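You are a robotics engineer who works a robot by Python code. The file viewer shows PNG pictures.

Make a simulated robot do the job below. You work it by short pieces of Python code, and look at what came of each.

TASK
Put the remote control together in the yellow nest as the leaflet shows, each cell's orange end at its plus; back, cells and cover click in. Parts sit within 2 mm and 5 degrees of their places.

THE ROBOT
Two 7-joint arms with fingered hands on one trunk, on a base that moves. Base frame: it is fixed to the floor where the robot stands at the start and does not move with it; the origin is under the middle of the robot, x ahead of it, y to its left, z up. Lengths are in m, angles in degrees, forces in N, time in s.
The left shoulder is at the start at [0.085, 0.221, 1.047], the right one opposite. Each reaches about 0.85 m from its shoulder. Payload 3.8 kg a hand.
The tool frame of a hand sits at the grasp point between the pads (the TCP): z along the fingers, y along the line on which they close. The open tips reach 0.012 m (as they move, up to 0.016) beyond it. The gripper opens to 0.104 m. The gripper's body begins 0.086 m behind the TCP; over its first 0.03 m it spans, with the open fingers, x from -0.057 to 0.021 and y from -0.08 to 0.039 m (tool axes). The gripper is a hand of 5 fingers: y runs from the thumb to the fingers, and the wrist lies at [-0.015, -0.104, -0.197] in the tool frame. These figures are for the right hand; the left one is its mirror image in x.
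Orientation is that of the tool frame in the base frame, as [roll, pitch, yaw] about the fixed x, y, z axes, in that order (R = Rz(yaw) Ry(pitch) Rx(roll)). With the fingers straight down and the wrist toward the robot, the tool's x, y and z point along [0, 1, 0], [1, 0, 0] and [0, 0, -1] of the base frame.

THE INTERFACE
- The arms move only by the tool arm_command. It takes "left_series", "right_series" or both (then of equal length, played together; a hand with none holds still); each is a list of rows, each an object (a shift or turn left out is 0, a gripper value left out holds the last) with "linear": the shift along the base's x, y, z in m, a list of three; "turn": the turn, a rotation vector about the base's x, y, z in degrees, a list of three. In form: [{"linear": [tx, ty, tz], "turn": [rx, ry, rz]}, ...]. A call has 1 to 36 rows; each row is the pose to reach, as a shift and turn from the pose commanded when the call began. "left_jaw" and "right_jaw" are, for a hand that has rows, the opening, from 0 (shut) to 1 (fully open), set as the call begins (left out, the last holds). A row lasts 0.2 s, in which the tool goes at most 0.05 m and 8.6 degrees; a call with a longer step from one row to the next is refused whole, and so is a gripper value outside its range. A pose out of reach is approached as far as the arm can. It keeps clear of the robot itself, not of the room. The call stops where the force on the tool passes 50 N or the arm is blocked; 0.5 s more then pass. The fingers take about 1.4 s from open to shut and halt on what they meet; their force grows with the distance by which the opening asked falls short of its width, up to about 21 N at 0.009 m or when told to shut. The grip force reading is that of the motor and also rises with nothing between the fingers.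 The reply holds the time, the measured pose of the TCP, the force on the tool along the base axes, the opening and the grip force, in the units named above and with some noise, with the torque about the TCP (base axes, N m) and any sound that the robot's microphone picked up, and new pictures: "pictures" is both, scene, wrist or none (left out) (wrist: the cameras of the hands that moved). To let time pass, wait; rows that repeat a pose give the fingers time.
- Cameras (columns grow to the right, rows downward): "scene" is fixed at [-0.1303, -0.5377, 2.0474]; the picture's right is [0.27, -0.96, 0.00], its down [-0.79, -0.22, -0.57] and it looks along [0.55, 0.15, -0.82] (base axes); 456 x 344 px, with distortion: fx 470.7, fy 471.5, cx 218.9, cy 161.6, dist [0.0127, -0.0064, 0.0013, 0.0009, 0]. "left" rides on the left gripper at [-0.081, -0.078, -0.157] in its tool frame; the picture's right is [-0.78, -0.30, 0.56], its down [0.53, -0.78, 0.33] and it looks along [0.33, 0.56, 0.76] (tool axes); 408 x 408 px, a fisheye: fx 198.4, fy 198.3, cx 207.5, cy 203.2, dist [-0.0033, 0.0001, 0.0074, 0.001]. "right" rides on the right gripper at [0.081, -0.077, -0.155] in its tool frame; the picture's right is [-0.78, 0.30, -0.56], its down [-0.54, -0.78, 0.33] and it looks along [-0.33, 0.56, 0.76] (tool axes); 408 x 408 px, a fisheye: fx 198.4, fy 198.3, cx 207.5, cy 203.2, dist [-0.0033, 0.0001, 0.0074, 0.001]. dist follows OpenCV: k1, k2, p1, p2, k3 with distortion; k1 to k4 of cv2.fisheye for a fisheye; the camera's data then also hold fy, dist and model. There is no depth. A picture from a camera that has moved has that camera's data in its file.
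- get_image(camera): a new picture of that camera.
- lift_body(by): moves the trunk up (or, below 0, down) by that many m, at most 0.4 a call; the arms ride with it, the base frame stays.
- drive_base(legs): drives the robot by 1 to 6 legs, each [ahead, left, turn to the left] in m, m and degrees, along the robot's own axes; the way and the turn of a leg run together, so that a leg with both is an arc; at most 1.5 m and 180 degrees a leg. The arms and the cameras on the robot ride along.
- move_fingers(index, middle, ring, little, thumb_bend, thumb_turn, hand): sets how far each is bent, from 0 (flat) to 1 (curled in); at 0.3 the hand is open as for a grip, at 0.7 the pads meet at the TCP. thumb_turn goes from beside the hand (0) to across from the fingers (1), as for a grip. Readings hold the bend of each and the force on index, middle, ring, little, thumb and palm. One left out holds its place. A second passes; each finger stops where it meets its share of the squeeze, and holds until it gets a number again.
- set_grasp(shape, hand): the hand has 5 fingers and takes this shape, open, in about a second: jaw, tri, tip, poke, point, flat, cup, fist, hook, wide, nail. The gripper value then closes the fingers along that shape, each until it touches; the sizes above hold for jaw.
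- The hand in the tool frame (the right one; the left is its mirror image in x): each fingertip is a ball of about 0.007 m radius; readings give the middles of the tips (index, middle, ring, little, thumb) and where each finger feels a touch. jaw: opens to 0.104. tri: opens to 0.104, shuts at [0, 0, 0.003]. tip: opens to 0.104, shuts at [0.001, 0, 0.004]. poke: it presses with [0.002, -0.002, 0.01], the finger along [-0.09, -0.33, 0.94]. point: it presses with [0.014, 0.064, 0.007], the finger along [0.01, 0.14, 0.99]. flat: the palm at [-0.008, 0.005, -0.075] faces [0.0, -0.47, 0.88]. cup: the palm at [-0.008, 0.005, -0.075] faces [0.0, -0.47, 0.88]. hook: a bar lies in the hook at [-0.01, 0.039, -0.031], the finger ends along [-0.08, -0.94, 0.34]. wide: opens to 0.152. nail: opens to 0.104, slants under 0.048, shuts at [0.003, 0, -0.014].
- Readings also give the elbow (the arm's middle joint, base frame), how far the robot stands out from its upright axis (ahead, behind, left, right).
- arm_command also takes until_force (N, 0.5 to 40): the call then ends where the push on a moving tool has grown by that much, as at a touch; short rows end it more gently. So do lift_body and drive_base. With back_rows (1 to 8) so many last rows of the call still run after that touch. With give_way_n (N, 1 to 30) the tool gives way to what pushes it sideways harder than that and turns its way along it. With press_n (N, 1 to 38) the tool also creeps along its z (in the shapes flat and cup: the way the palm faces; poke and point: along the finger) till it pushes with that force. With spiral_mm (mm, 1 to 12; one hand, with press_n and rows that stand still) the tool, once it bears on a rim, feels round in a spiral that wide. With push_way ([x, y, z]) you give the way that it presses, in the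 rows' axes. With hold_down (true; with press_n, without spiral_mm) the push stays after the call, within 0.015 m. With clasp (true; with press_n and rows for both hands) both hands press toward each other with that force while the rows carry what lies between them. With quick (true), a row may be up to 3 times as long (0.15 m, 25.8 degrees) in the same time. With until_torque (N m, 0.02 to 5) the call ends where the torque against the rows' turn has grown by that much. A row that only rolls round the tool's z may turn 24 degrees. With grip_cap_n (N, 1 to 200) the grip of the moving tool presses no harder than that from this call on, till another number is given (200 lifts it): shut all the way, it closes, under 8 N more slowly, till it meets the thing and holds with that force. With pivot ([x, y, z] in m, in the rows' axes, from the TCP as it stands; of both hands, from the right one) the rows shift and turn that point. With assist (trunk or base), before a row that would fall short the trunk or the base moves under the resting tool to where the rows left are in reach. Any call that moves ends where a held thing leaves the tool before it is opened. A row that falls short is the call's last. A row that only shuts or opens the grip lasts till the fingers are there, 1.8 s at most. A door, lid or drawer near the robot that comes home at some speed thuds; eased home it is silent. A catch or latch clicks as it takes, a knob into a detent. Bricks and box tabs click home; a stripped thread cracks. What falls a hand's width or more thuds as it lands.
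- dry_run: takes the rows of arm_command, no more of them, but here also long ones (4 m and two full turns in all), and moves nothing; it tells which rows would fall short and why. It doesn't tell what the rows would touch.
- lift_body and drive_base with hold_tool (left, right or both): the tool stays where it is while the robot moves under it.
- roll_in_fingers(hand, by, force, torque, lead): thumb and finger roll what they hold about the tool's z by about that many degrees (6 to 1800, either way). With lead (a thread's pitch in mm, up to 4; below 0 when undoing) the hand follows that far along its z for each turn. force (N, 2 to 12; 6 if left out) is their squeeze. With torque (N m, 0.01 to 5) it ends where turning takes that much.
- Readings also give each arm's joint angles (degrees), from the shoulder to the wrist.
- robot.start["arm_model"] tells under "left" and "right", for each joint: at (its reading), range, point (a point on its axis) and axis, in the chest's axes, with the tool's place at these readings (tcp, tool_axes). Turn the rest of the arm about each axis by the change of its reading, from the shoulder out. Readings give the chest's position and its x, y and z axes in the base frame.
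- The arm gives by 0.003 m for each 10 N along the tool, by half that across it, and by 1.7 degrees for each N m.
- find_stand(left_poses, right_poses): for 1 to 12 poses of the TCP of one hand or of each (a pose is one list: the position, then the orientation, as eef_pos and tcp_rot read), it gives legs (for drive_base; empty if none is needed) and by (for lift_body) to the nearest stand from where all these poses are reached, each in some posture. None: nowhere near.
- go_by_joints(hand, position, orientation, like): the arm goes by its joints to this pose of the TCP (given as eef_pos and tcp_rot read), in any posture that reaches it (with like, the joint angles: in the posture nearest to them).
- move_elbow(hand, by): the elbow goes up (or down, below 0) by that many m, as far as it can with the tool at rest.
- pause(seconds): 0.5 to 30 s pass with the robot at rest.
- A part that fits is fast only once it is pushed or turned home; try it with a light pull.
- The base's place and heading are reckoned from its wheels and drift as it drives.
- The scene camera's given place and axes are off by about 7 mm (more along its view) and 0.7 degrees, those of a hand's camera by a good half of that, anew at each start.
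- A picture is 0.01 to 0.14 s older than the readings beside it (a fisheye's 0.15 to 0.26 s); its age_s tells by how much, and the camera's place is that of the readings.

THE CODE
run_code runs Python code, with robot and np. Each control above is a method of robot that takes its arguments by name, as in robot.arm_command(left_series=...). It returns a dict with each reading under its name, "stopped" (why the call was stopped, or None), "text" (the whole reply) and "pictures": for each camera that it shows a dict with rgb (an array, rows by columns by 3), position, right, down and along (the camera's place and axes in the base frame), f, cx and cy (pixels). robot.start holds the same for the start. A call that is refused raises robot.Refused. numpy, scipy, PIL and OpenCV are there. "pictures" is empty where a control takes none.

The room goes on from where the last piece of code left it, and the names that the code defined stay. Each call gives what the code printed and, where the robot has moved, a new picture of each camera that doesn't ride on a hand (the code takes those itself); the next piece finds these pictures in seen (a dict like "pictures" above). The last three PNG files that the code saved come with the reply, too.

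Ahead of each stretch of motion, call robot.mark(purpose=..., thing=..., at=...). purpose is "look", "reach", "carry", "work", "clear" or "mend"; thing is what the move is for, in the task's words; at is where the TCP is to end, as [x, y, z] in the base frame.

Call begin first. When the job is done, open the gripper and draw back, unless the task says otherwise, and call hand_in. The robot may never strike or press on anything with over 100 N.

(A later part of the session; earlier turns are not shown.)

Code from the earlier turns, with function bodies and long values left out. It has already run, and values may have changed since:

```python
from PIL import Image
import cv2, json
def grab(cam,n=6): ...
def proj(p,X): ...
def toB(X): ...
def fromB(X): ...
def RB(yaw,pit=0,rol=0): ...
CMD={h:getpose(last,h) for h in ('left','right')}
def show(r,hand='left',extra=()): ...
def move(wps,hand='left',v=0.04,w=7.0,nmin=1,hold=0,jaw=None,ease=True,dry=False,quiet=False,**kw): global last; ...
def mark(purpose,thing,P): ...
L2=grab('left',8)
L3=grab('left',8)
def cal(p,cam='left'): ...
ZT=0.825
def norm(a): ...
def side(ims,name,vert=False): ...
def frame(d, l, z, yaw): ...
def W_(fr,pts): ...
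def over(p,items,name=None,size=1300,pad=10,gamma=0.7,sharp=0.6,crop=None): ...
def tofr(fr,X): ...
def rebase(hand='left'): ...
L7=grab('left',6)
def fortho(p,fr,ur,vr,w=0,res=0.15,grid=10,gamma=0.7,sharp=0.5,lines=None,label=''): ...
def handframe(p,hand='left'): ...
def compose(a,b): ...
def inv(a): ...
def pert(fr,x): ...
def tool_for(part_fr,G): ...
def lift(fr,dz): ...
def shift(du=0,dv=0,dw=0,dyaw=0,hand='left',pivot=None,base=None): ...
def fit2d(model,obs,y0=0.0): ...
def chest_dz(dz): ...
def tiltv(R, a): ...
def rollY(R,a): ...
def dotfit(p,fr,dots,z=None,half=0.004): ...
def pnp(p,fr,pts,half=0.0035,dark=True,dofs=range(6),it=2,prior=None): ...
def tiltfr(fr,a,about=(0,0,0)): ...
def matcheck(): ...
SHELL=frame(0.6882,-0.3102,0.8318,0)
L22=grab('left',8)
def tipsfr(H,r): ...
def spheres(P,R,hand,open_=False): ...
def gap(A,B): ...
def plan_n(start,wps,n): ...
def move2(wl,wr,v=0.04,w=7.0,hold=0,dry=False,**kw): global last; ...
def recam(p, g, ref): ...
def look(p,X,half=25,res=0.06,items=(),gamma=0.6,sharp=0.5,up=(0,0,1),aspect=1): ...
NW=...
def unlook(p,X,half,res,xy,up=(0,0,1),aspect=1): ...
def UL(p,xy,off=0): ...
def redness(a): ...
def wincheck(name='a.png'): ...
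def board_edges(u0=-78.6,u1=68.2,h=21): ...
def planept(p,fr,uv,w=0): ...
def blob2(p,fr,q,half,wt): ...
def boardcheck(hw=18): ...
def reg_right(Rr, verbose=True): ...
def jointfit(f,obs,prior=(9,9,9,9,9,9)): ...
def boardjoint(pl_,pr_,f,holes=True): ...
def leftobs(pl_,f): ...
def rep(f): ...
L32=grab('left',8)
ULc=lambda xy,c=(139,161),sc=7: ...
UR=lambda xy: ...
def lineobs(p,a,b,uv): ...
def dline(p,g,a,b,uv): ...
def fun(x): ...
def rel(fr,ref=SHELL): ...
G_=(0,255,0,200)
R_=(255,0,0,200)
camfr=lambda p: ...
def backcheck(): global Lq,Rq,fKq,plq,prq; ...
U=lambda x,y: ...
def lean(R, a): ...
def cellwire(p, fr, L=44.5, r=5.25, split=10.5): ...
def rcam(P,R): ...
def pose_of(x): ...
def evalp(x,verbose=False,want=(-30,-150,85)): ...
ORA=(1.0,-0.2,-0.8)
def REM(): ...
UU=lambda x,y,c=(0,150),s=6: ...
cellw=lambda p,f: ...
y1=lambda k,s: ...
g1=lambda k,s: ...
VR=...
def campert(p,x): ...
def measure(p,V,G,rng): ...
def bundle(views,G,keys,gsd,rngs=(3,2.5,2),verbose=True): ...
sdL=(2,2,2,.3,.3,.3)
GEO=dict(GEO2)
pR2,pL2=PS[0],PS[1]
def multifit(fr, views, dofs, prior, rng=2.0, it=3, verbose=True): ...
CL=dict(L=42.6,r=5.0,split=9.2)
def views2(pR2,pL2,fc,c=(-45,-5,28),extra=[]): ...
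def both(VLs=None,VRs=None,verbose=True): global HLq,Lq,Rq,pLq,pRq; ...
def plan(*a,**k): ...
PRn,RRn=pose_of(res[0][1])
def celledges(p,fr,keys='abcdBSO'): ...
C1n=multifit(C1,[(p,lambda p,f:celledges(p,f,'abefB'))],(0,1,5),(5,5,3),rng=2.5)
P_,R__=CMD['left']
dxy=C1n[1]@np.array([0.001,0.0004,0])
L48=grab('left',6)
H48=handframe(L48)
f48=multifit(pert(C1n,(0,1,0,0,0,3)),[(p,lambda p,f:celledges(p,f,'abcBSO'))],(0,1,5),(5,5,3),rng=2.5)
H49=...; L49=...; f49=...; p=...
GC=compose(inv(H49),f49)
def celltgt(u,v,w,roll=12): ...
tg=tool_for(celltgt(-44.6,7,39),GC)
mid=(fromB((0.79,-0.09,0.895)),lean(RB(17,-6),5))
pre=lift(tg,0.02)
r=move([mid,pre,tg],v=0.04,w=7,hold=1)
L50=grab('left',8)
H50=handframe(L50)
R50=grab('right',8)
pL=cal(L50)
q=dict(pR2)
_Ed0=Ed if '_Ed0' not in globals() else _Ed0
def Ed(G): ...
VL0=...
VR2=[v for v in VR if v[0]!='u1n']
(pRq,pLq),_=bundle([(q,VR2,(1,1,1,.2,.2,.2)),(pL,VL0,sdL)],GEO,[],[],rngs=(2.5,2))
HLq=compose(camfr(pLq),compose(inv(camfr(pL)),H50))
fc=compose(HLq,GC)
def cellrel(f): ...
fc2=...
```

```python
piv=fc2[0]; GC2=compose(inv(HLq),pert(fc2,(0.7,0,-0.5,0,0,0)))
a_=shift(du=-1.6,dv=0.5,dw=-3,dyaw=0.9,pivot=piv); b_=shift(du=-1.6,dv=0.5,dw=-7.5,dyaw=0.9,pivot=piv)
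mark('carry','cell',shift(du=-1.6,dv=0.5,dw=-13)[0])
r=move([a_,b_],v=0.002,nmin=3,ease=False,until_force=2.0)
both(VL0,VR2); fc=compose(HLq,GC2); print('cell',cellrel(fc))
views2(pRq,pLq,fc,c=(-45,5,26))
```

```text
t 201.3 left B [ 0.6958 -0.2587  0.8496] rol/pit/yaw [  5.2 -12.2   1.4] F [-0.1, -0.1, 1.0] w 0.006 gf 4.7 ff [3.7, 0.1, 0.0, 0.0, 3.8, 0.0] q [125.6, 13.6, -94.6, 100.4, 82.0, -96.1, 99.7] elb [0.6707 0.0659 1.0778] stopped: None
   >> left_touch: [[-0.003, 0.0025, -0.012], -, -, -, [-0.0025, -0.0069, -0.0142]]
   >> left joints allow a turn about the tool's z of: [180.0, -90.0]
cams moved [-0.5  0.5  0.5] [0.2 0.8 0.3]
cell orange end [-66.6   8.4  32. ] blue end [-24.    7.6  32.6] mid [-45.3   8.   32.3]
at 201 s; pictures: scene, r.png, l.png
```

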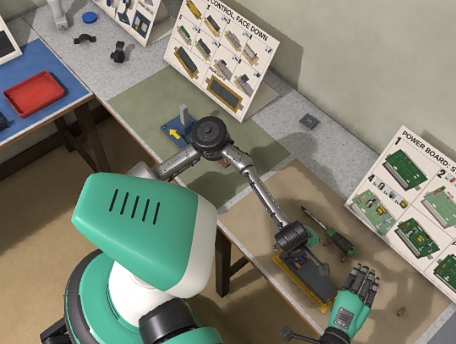

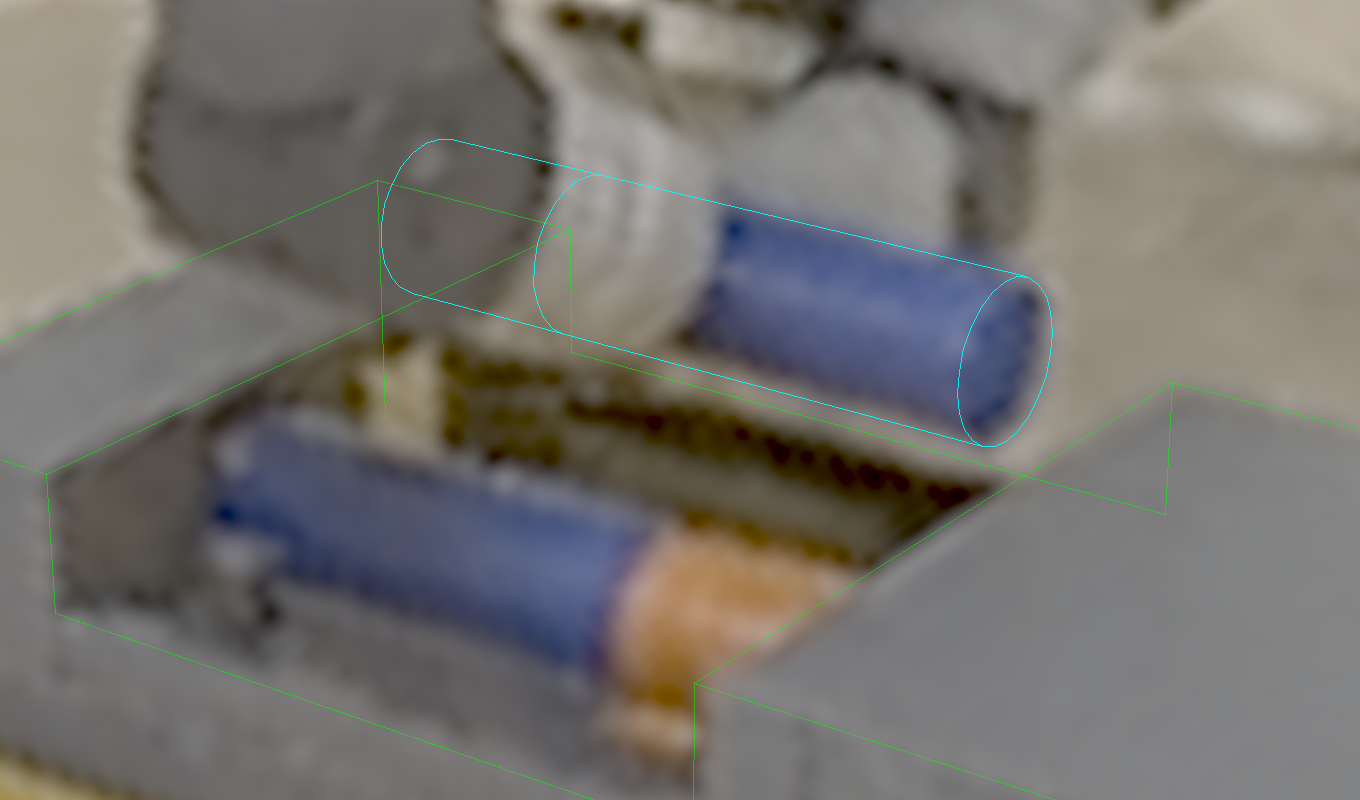

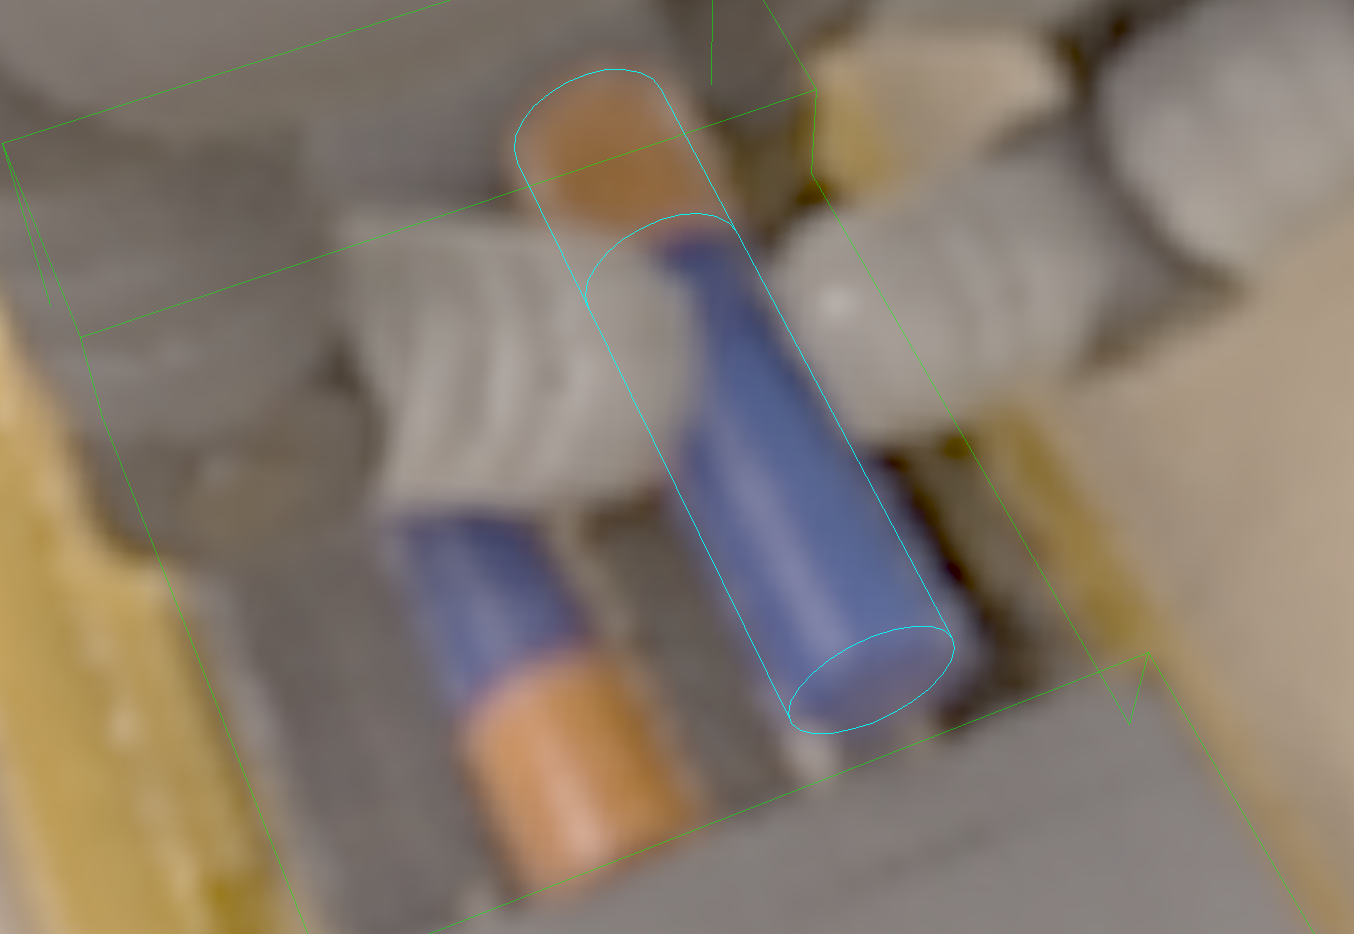

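```python
r=move([shift(du=0.4,dv=-0.7,dw=-2),shift(du=0.4,dv=-0.7,dw=-11)],v=0.002,nmin=3,ease=False,until_force=2.5)
both(VL0,VR2); fc=compose(HLq,GC2); print('cell',cellrel(fc))
views2(pRq,pLq,fc,c=(-45,5,24))
```

```text
t 202.8 left B [ 0.6938 -0.2596  0.8453] rol/pit/yaw [  5.2 -12.1   1.5] F [-0.2, -0.4, 0.4] w 0.006 gf 5.5 ff [3.8, 0.0, 0.0, 0.0, 4.1, 0.1] q [127.2, 13.4, -95.9, 100.9, 83.1, -95.0, 100.4] elb [0.6702 0.0641 1.0805] stopped: stopped in row 5 (left hand): the force on the tool changed by as much as was asked; the commanded pose now lies on the row's line, as far along as the tool got
   >> left_touch: [[-0.004, 0.0021, -0.0119], -, -, -, [-0.0026, -0.0069, -0.0143]]
   >> left joints allow a turn about the tool's z of: [180.0, -80.0]
   >> stopped in row 5 (left hand): the force on the tool changed by as much as was asked; the commanded pose now lies on the row's line, as far along as the tool got
cams moved [-0.2  0.3  0.3] [ 0.5  0.3 -2.3]
cell orange end [-66.3   7.5  24.9] blue end [-23.7   6.8  25.3] mid [-45.    7.2  25.1]
at 203 s; pictures: scene, r.png, l.png
```

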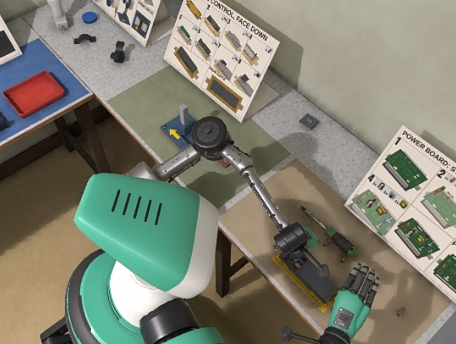

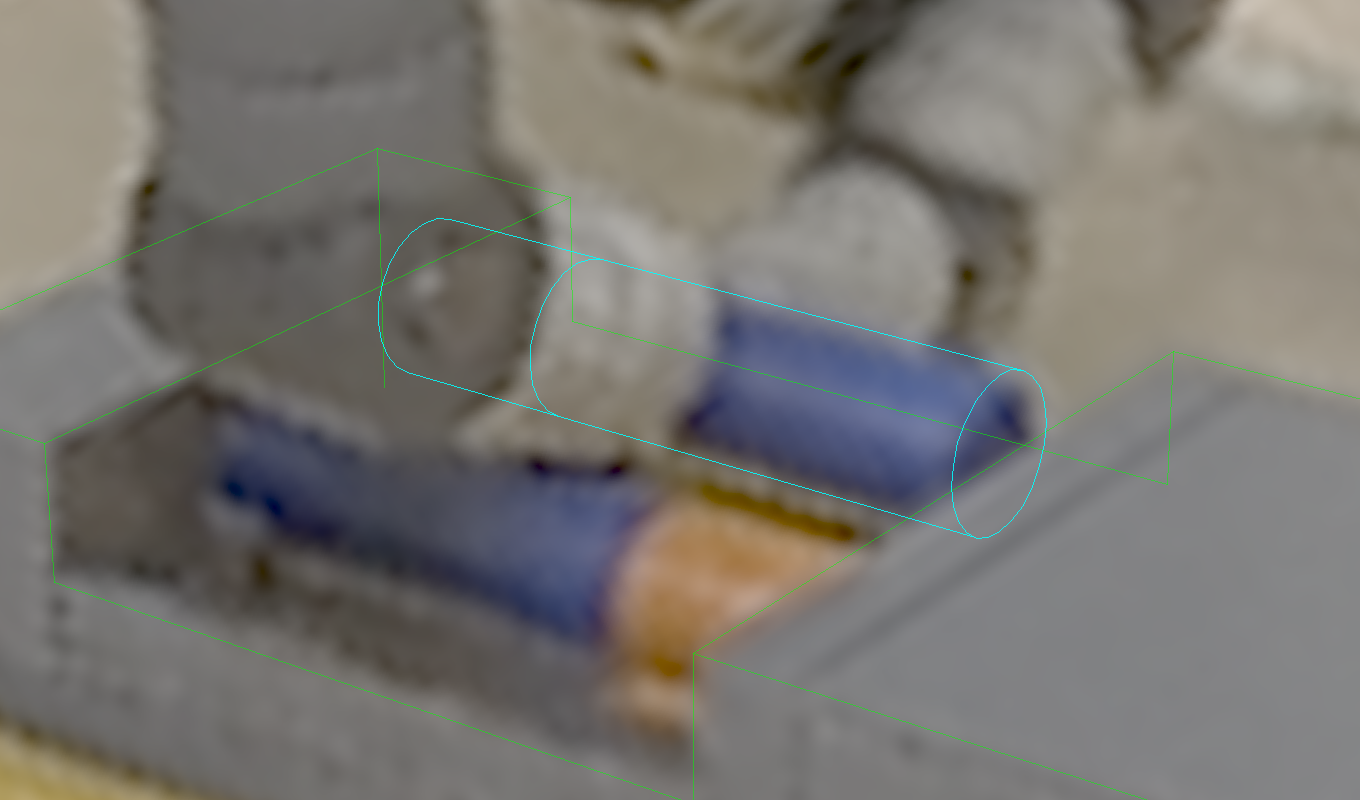

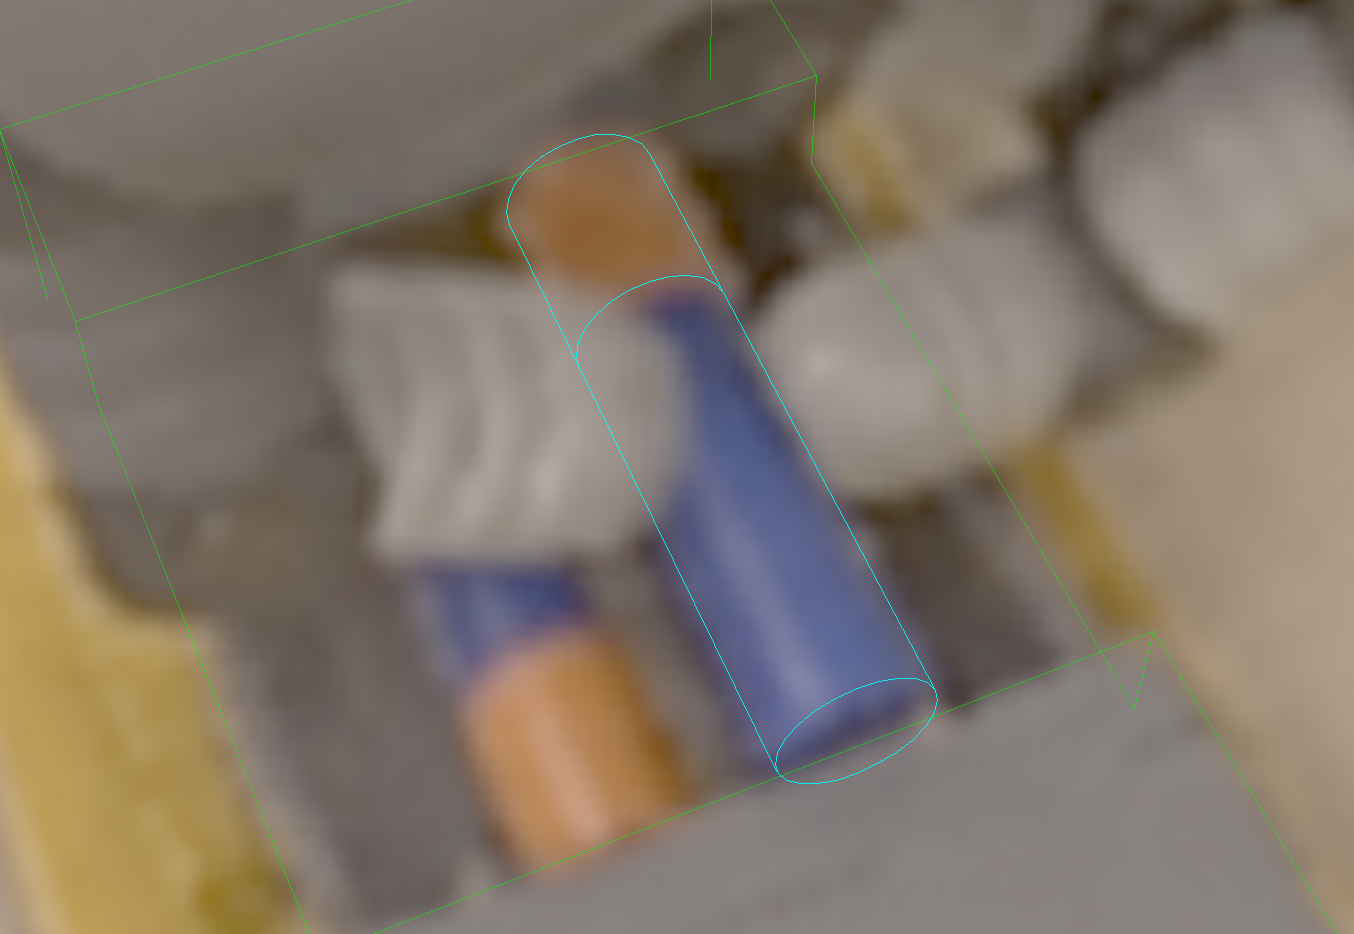

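```python
rebase(); P_,R__=CMD['left']; tipc=P_+R__@np.array([-0.0035,-0.0015,-0.0145])
Rn=lean(RB(1.5,-3),5); up1=lift((P_,R__),0.007); Pn=tipc+np.array([0,0,0.015])-Rn@np.array([-0.0035,-0.0015,-0.0145])
mark('clear','cell',Pn)
r=robot.arm_command(left_series=[{}],left_jaw=0.15); show(r)
r=move([up1,(Pn,Rn)],v=0.007,w=5,ease=False)
both(VL0,VR2)
f0=celltgt(-44.7,7,23,0)
fc=multifit(f0,[(pLq,lambda p,f:celledges(p,f,'abfS')),(pRq,lambda p,f:celledges(p,f,'ab'))],(0,1,2,4,5),(1,2,3,3,2),rng=2.5); print(cellrel(fc))
views2(pRq,pLq,fc,c=(-45,5,24))
print('tips',[tofr(SHELL,HLq[0]+HLq[1]@np.array(r['left_fingertips'][i])).round(1) for i in (0,4)])
```

```text
t 204.1 left B [ 0.6938 -0.2588  0.8442] rol/pit/yaw [  5.2 -12.1   1.5] F [-1.4, 1.2, 1.0] w 0.0171 gf 0.1 ff [1.3, 0.0, 0.1, 0.0, 0.9, 0.0] q [127.2, 13.5, -95.9, 101.1, 83.1, -95.0, 100.6] elb [0.6718 0.0652 1.0796] stopped: None
   >> left_touch: [[-0.0061, 0.0168, -0.0077], -, -, -, [-0.0078, -0.0129, -0.009]]
   >> left joints allow a turn about the tool's z of: [180.0, -80.0]
t 205.2 left B [ 0.6961 -0.2597  0.8593] rol/pit/yaw [ 4.9 -2.8  1.4] F [0.3, -0.7, 0.1] w 0.0156 gf 0.1 ff [0.0, 0.0, 0.0, 0.0, 0.0, 0.1] q [130.5, 12.0, -96.8, 105.0, 77.9, -97.3, 105.6] elb [0.6628 0.058  1.0947] stopped: None
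   >> left joints allow a turn about the tool's z of: [210.0, -100.0]
cams moved [-0.3  0.1  0.3] [-1.2  1.1 -1.8]
res px [-0.35, -0.08, -0.07, -0.1, -0.19, -1.63] str [-13.7, -13.9, -14.4, 4.8, -21.5, -7.9] sd [0.73 0.44 0.92 2.78 1.5 ]
orange end [-63.9   7.5  23.5] blue end [-21.3   6.6  24.1] mid [-42.6   7.   23.8]
tips [array([-46.2,  21.9,  40. ]), array([-46.9,  -7.7,  43.1])]
at 205 s; pictures: scene, r.png, l.png
```

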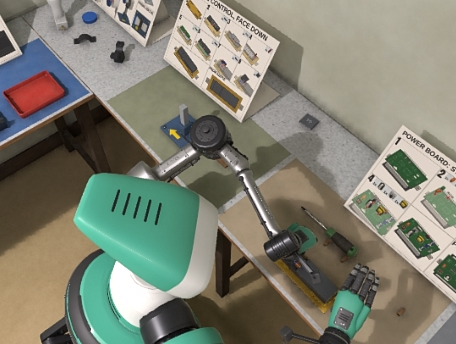

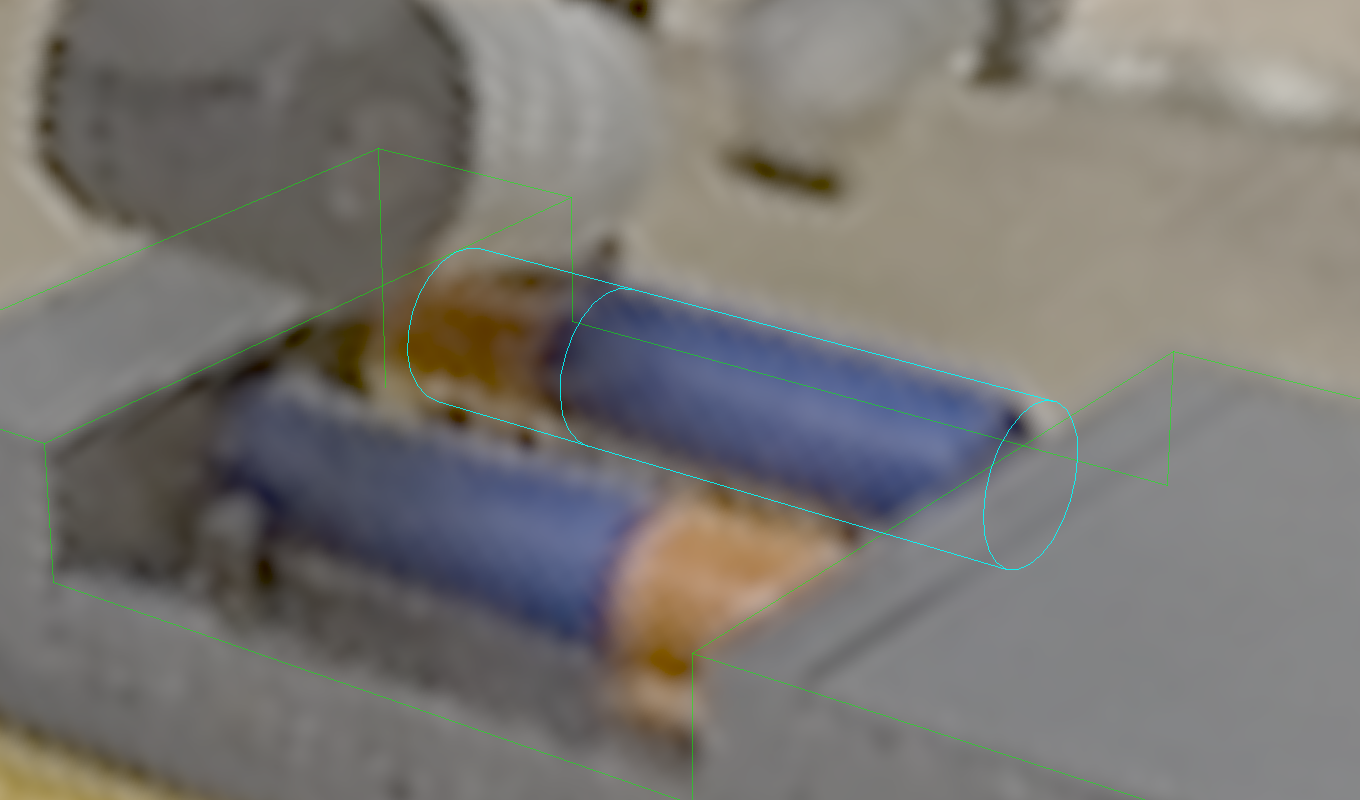

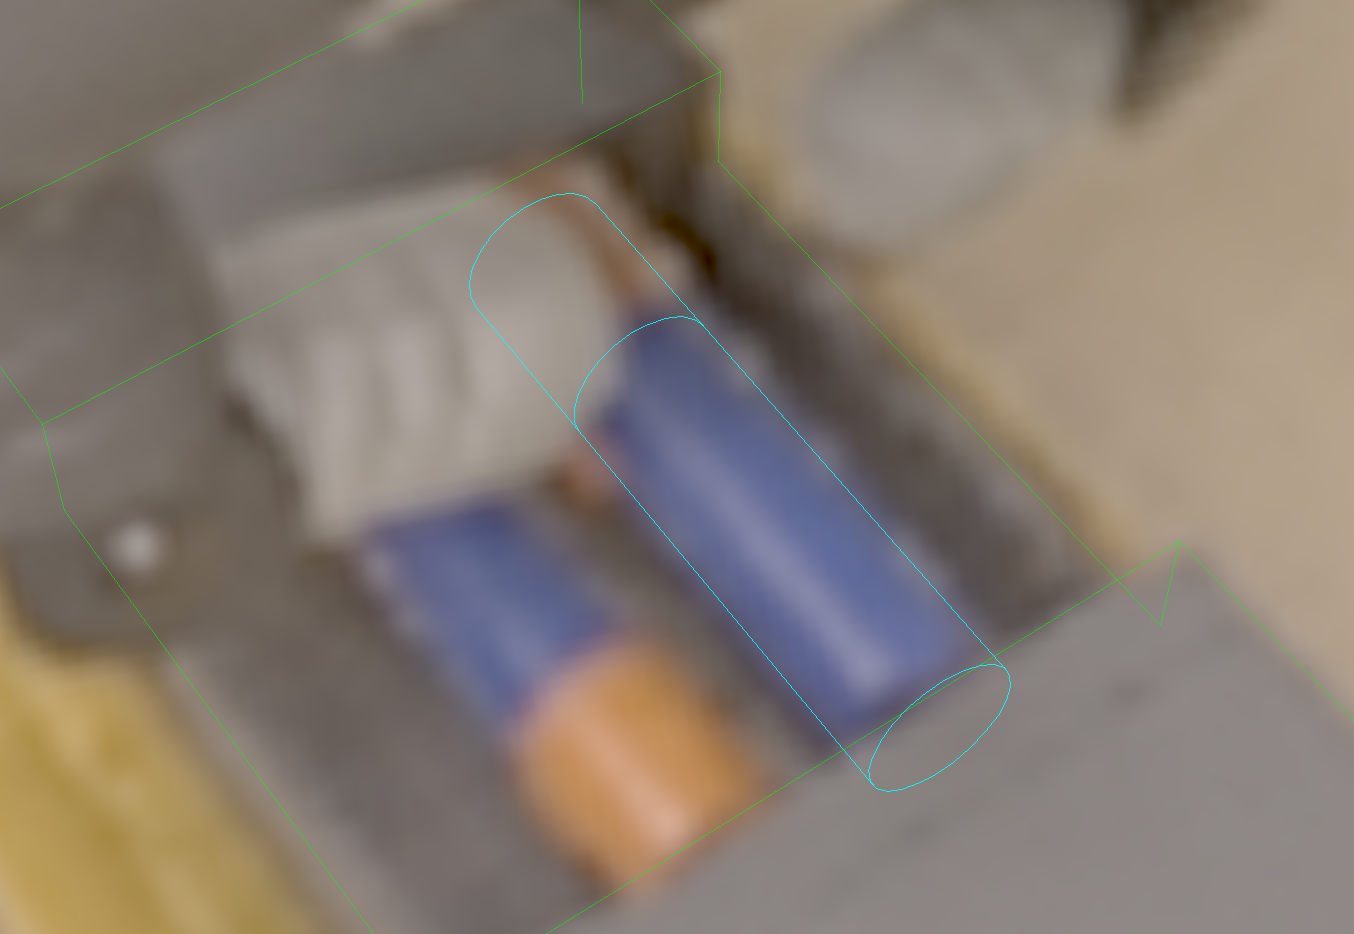

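```python
mark('work','cell',shift(dw=-12)[0])
r=move([shift(du=0.5,dv=0.0,dw=-2.0)],v=0.003,nmin=2,ease=False,hold=1,jaw=0.0,grip_cap_n=12)
r=robot.arm_command(left_series=[{}]*10,press_n=14); show(r); rebase()
both(VL0,VR2)
fc=celltgt(-44.7,7,19.2,0)
views2(pRq,pLq,fc,c=(-45,5,22))
print('tips',[tofr(SHELL,HLq[0]+HLq[1]@np.array(r['left_fingertips'][i])).round(1) for i in (0,4)])
```

```text
t 206.3 left B [ 0.6971 -0.2595  0.8576] rol/pit/yaw [ 4.9 -2.8  1.4] F [-0.9, -0.4, -0.8] w 0.0001 gf 3.2 ff [0.0, 0.1, 0.0, 0.0, 0.0, 0.0] q [130.3, 12.0, -97.0, 104.9, 77.8, -97.1, 105.6] elb [0.6657 0.06   1.0896] stopped: None
   >> left joints allow a turn about the tool's z of: [210.0, -100.0]
t 208.5 left B [ 0.6941 -0.259   0.8471] rol/pit/yaw [ 4.3 -2.6  1.5] F [1.2, -1.3, 13.1] w 0.0001 gf 12.0 ff [31.3, 0.1, 0.0, 0.0, 0.0, 0.0] q [129.2, 12.3, -97.8, 105.9, 76.2, -96.4, 107.0] elb [0.6668 0.0563 1.0894] stopped: None
   >> left_touch: [[-0.005, -0.0004, -0.0104], -, -, -, -]
   >> left joints allow a turn about the tool's z of: [230.0, -90.0]
   >> heard: snap
cams moved [-0.8  0.7  0.4] [-2.3 -0.2 -1.3]
tips [array([-46. ,  11.4,  29.2]), array([-46.8,   1.1,  30.8])]
at 209 s; pictures: scene, r.png, l.png
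```

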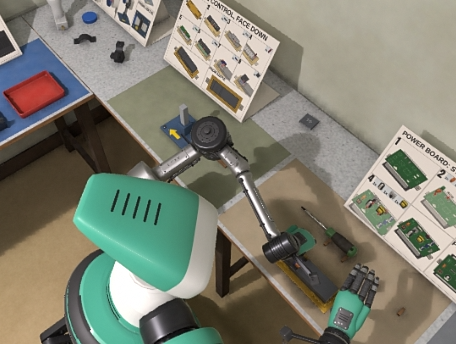

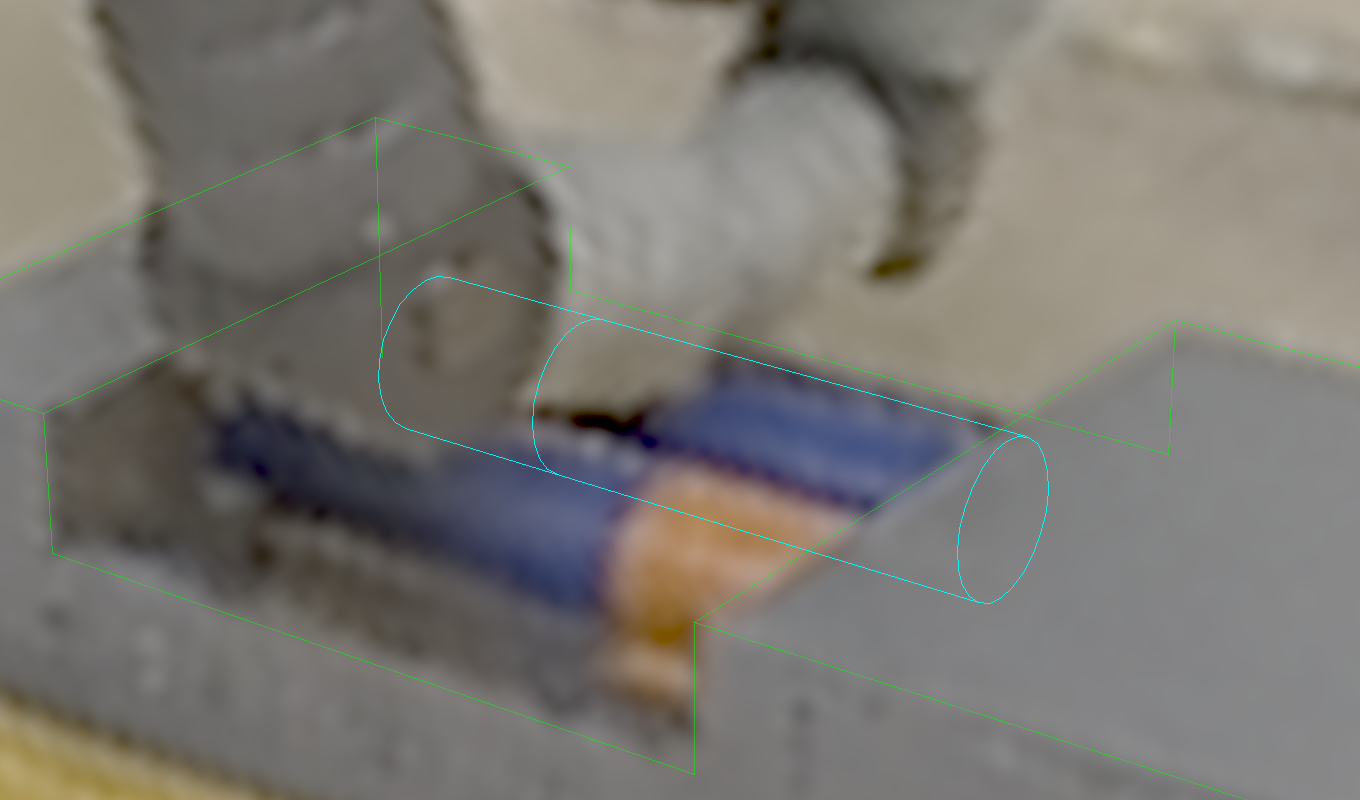

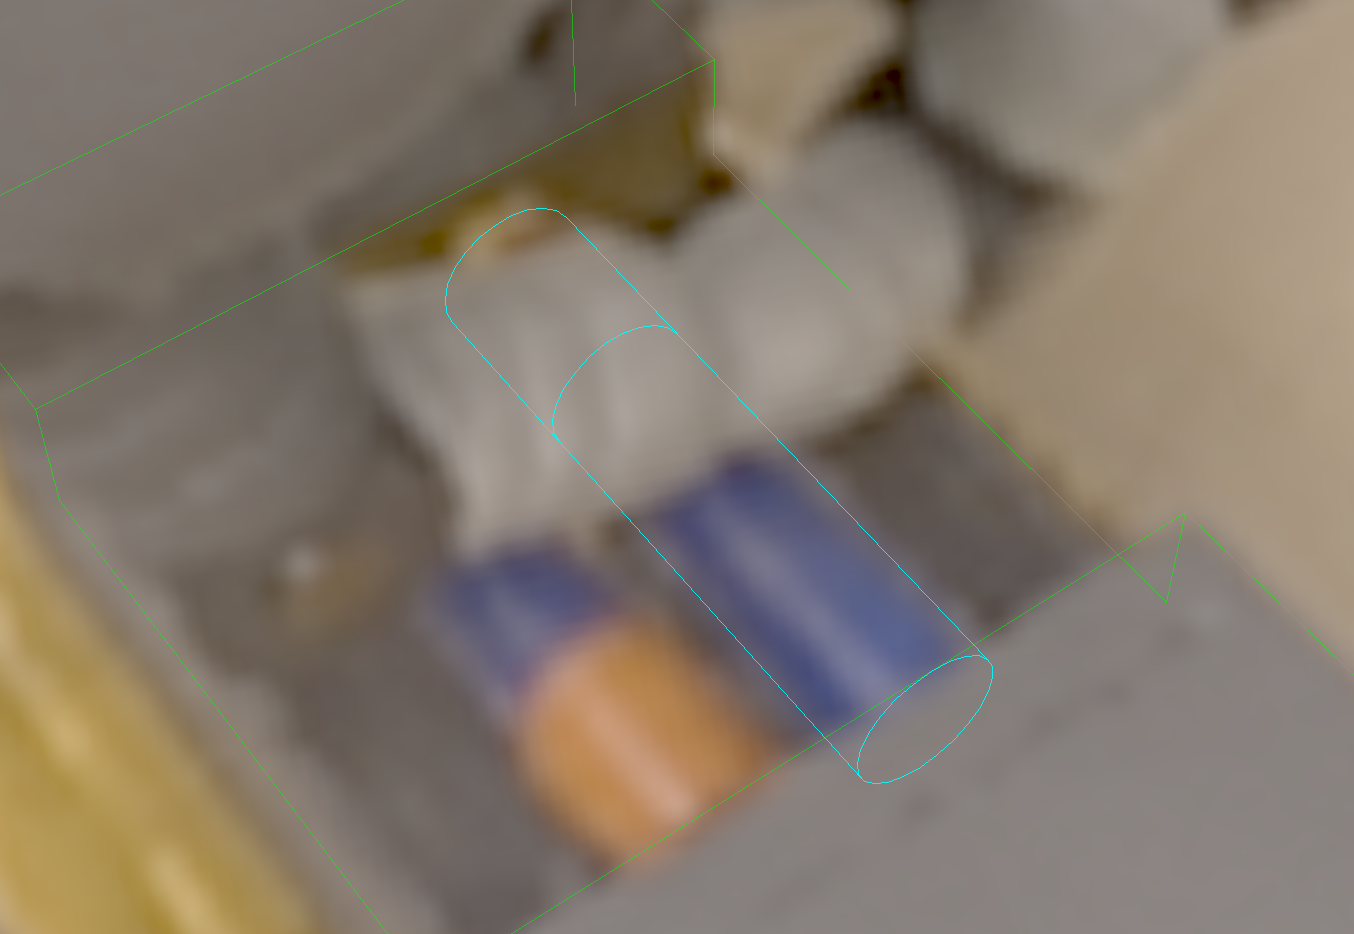

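```python
Xc=fromB((1.088,0.064,ZT+0.005))
ims=[look(cal(p),Xc,half=36,res=0.12,gamma=0.6,sharp=0.8) for p in (L48,L49,L22)]+[look(cal(p),Xc,half=36,res=0.12,gamma=0.6,sharp=0.8) for p in (L3,L7,L2)]
side(ims[:3],'t1.png'); side(ims[3:],'t2.png'); side([Image.open('t1.png'),Image.open('t2.png')],'a.png',vert=True)
FC=frame(1.088,0.064,ZT,0)
side([fortho(cal(L48),FC,(-40,40),(-40,40),w=9,res=0.13,gamma=0.6),fortho(cal(L49),FC,(-40,40),(-40,40),w=9,res=0.13,gamma=0.6),fortho(cal(L22),FC,(-40,40),(-40,40),w=9,res=0.13,gamma=0.6)],'b.png')
# leaflet, step 8 and the top view
def leafview(p,res=0.0003):
    A0=fromB((0.90,0.21,ZT)); ex=fromB((0,-1,0)); ey=fromB((np.sin(np.radians(28.8)),0,np.cos(np.radians(28.8))))
    a,b=np.meshgrid(np.arange(-0.34,0.02,res),np.arange(0.32,-0.02,-res)); uv=proj(p,A0+a[...,None]*ex+b[...,None]*ey).astype('float32')
    im=cv2.remap(p['rgb'].astype('float32'),uv[...,0],uv[...,1],cv2.INTER_CUBIC); im=im+0.7*(im-cv2.GaussianBlur(im,(0,0),4)); return Image.fromarray(im.clip(0,255).astype('uint8'))
leafview(cal(L32)).save('c.png')
```

```text
at 209 s; pictures: a.png, b.png, c.png
```

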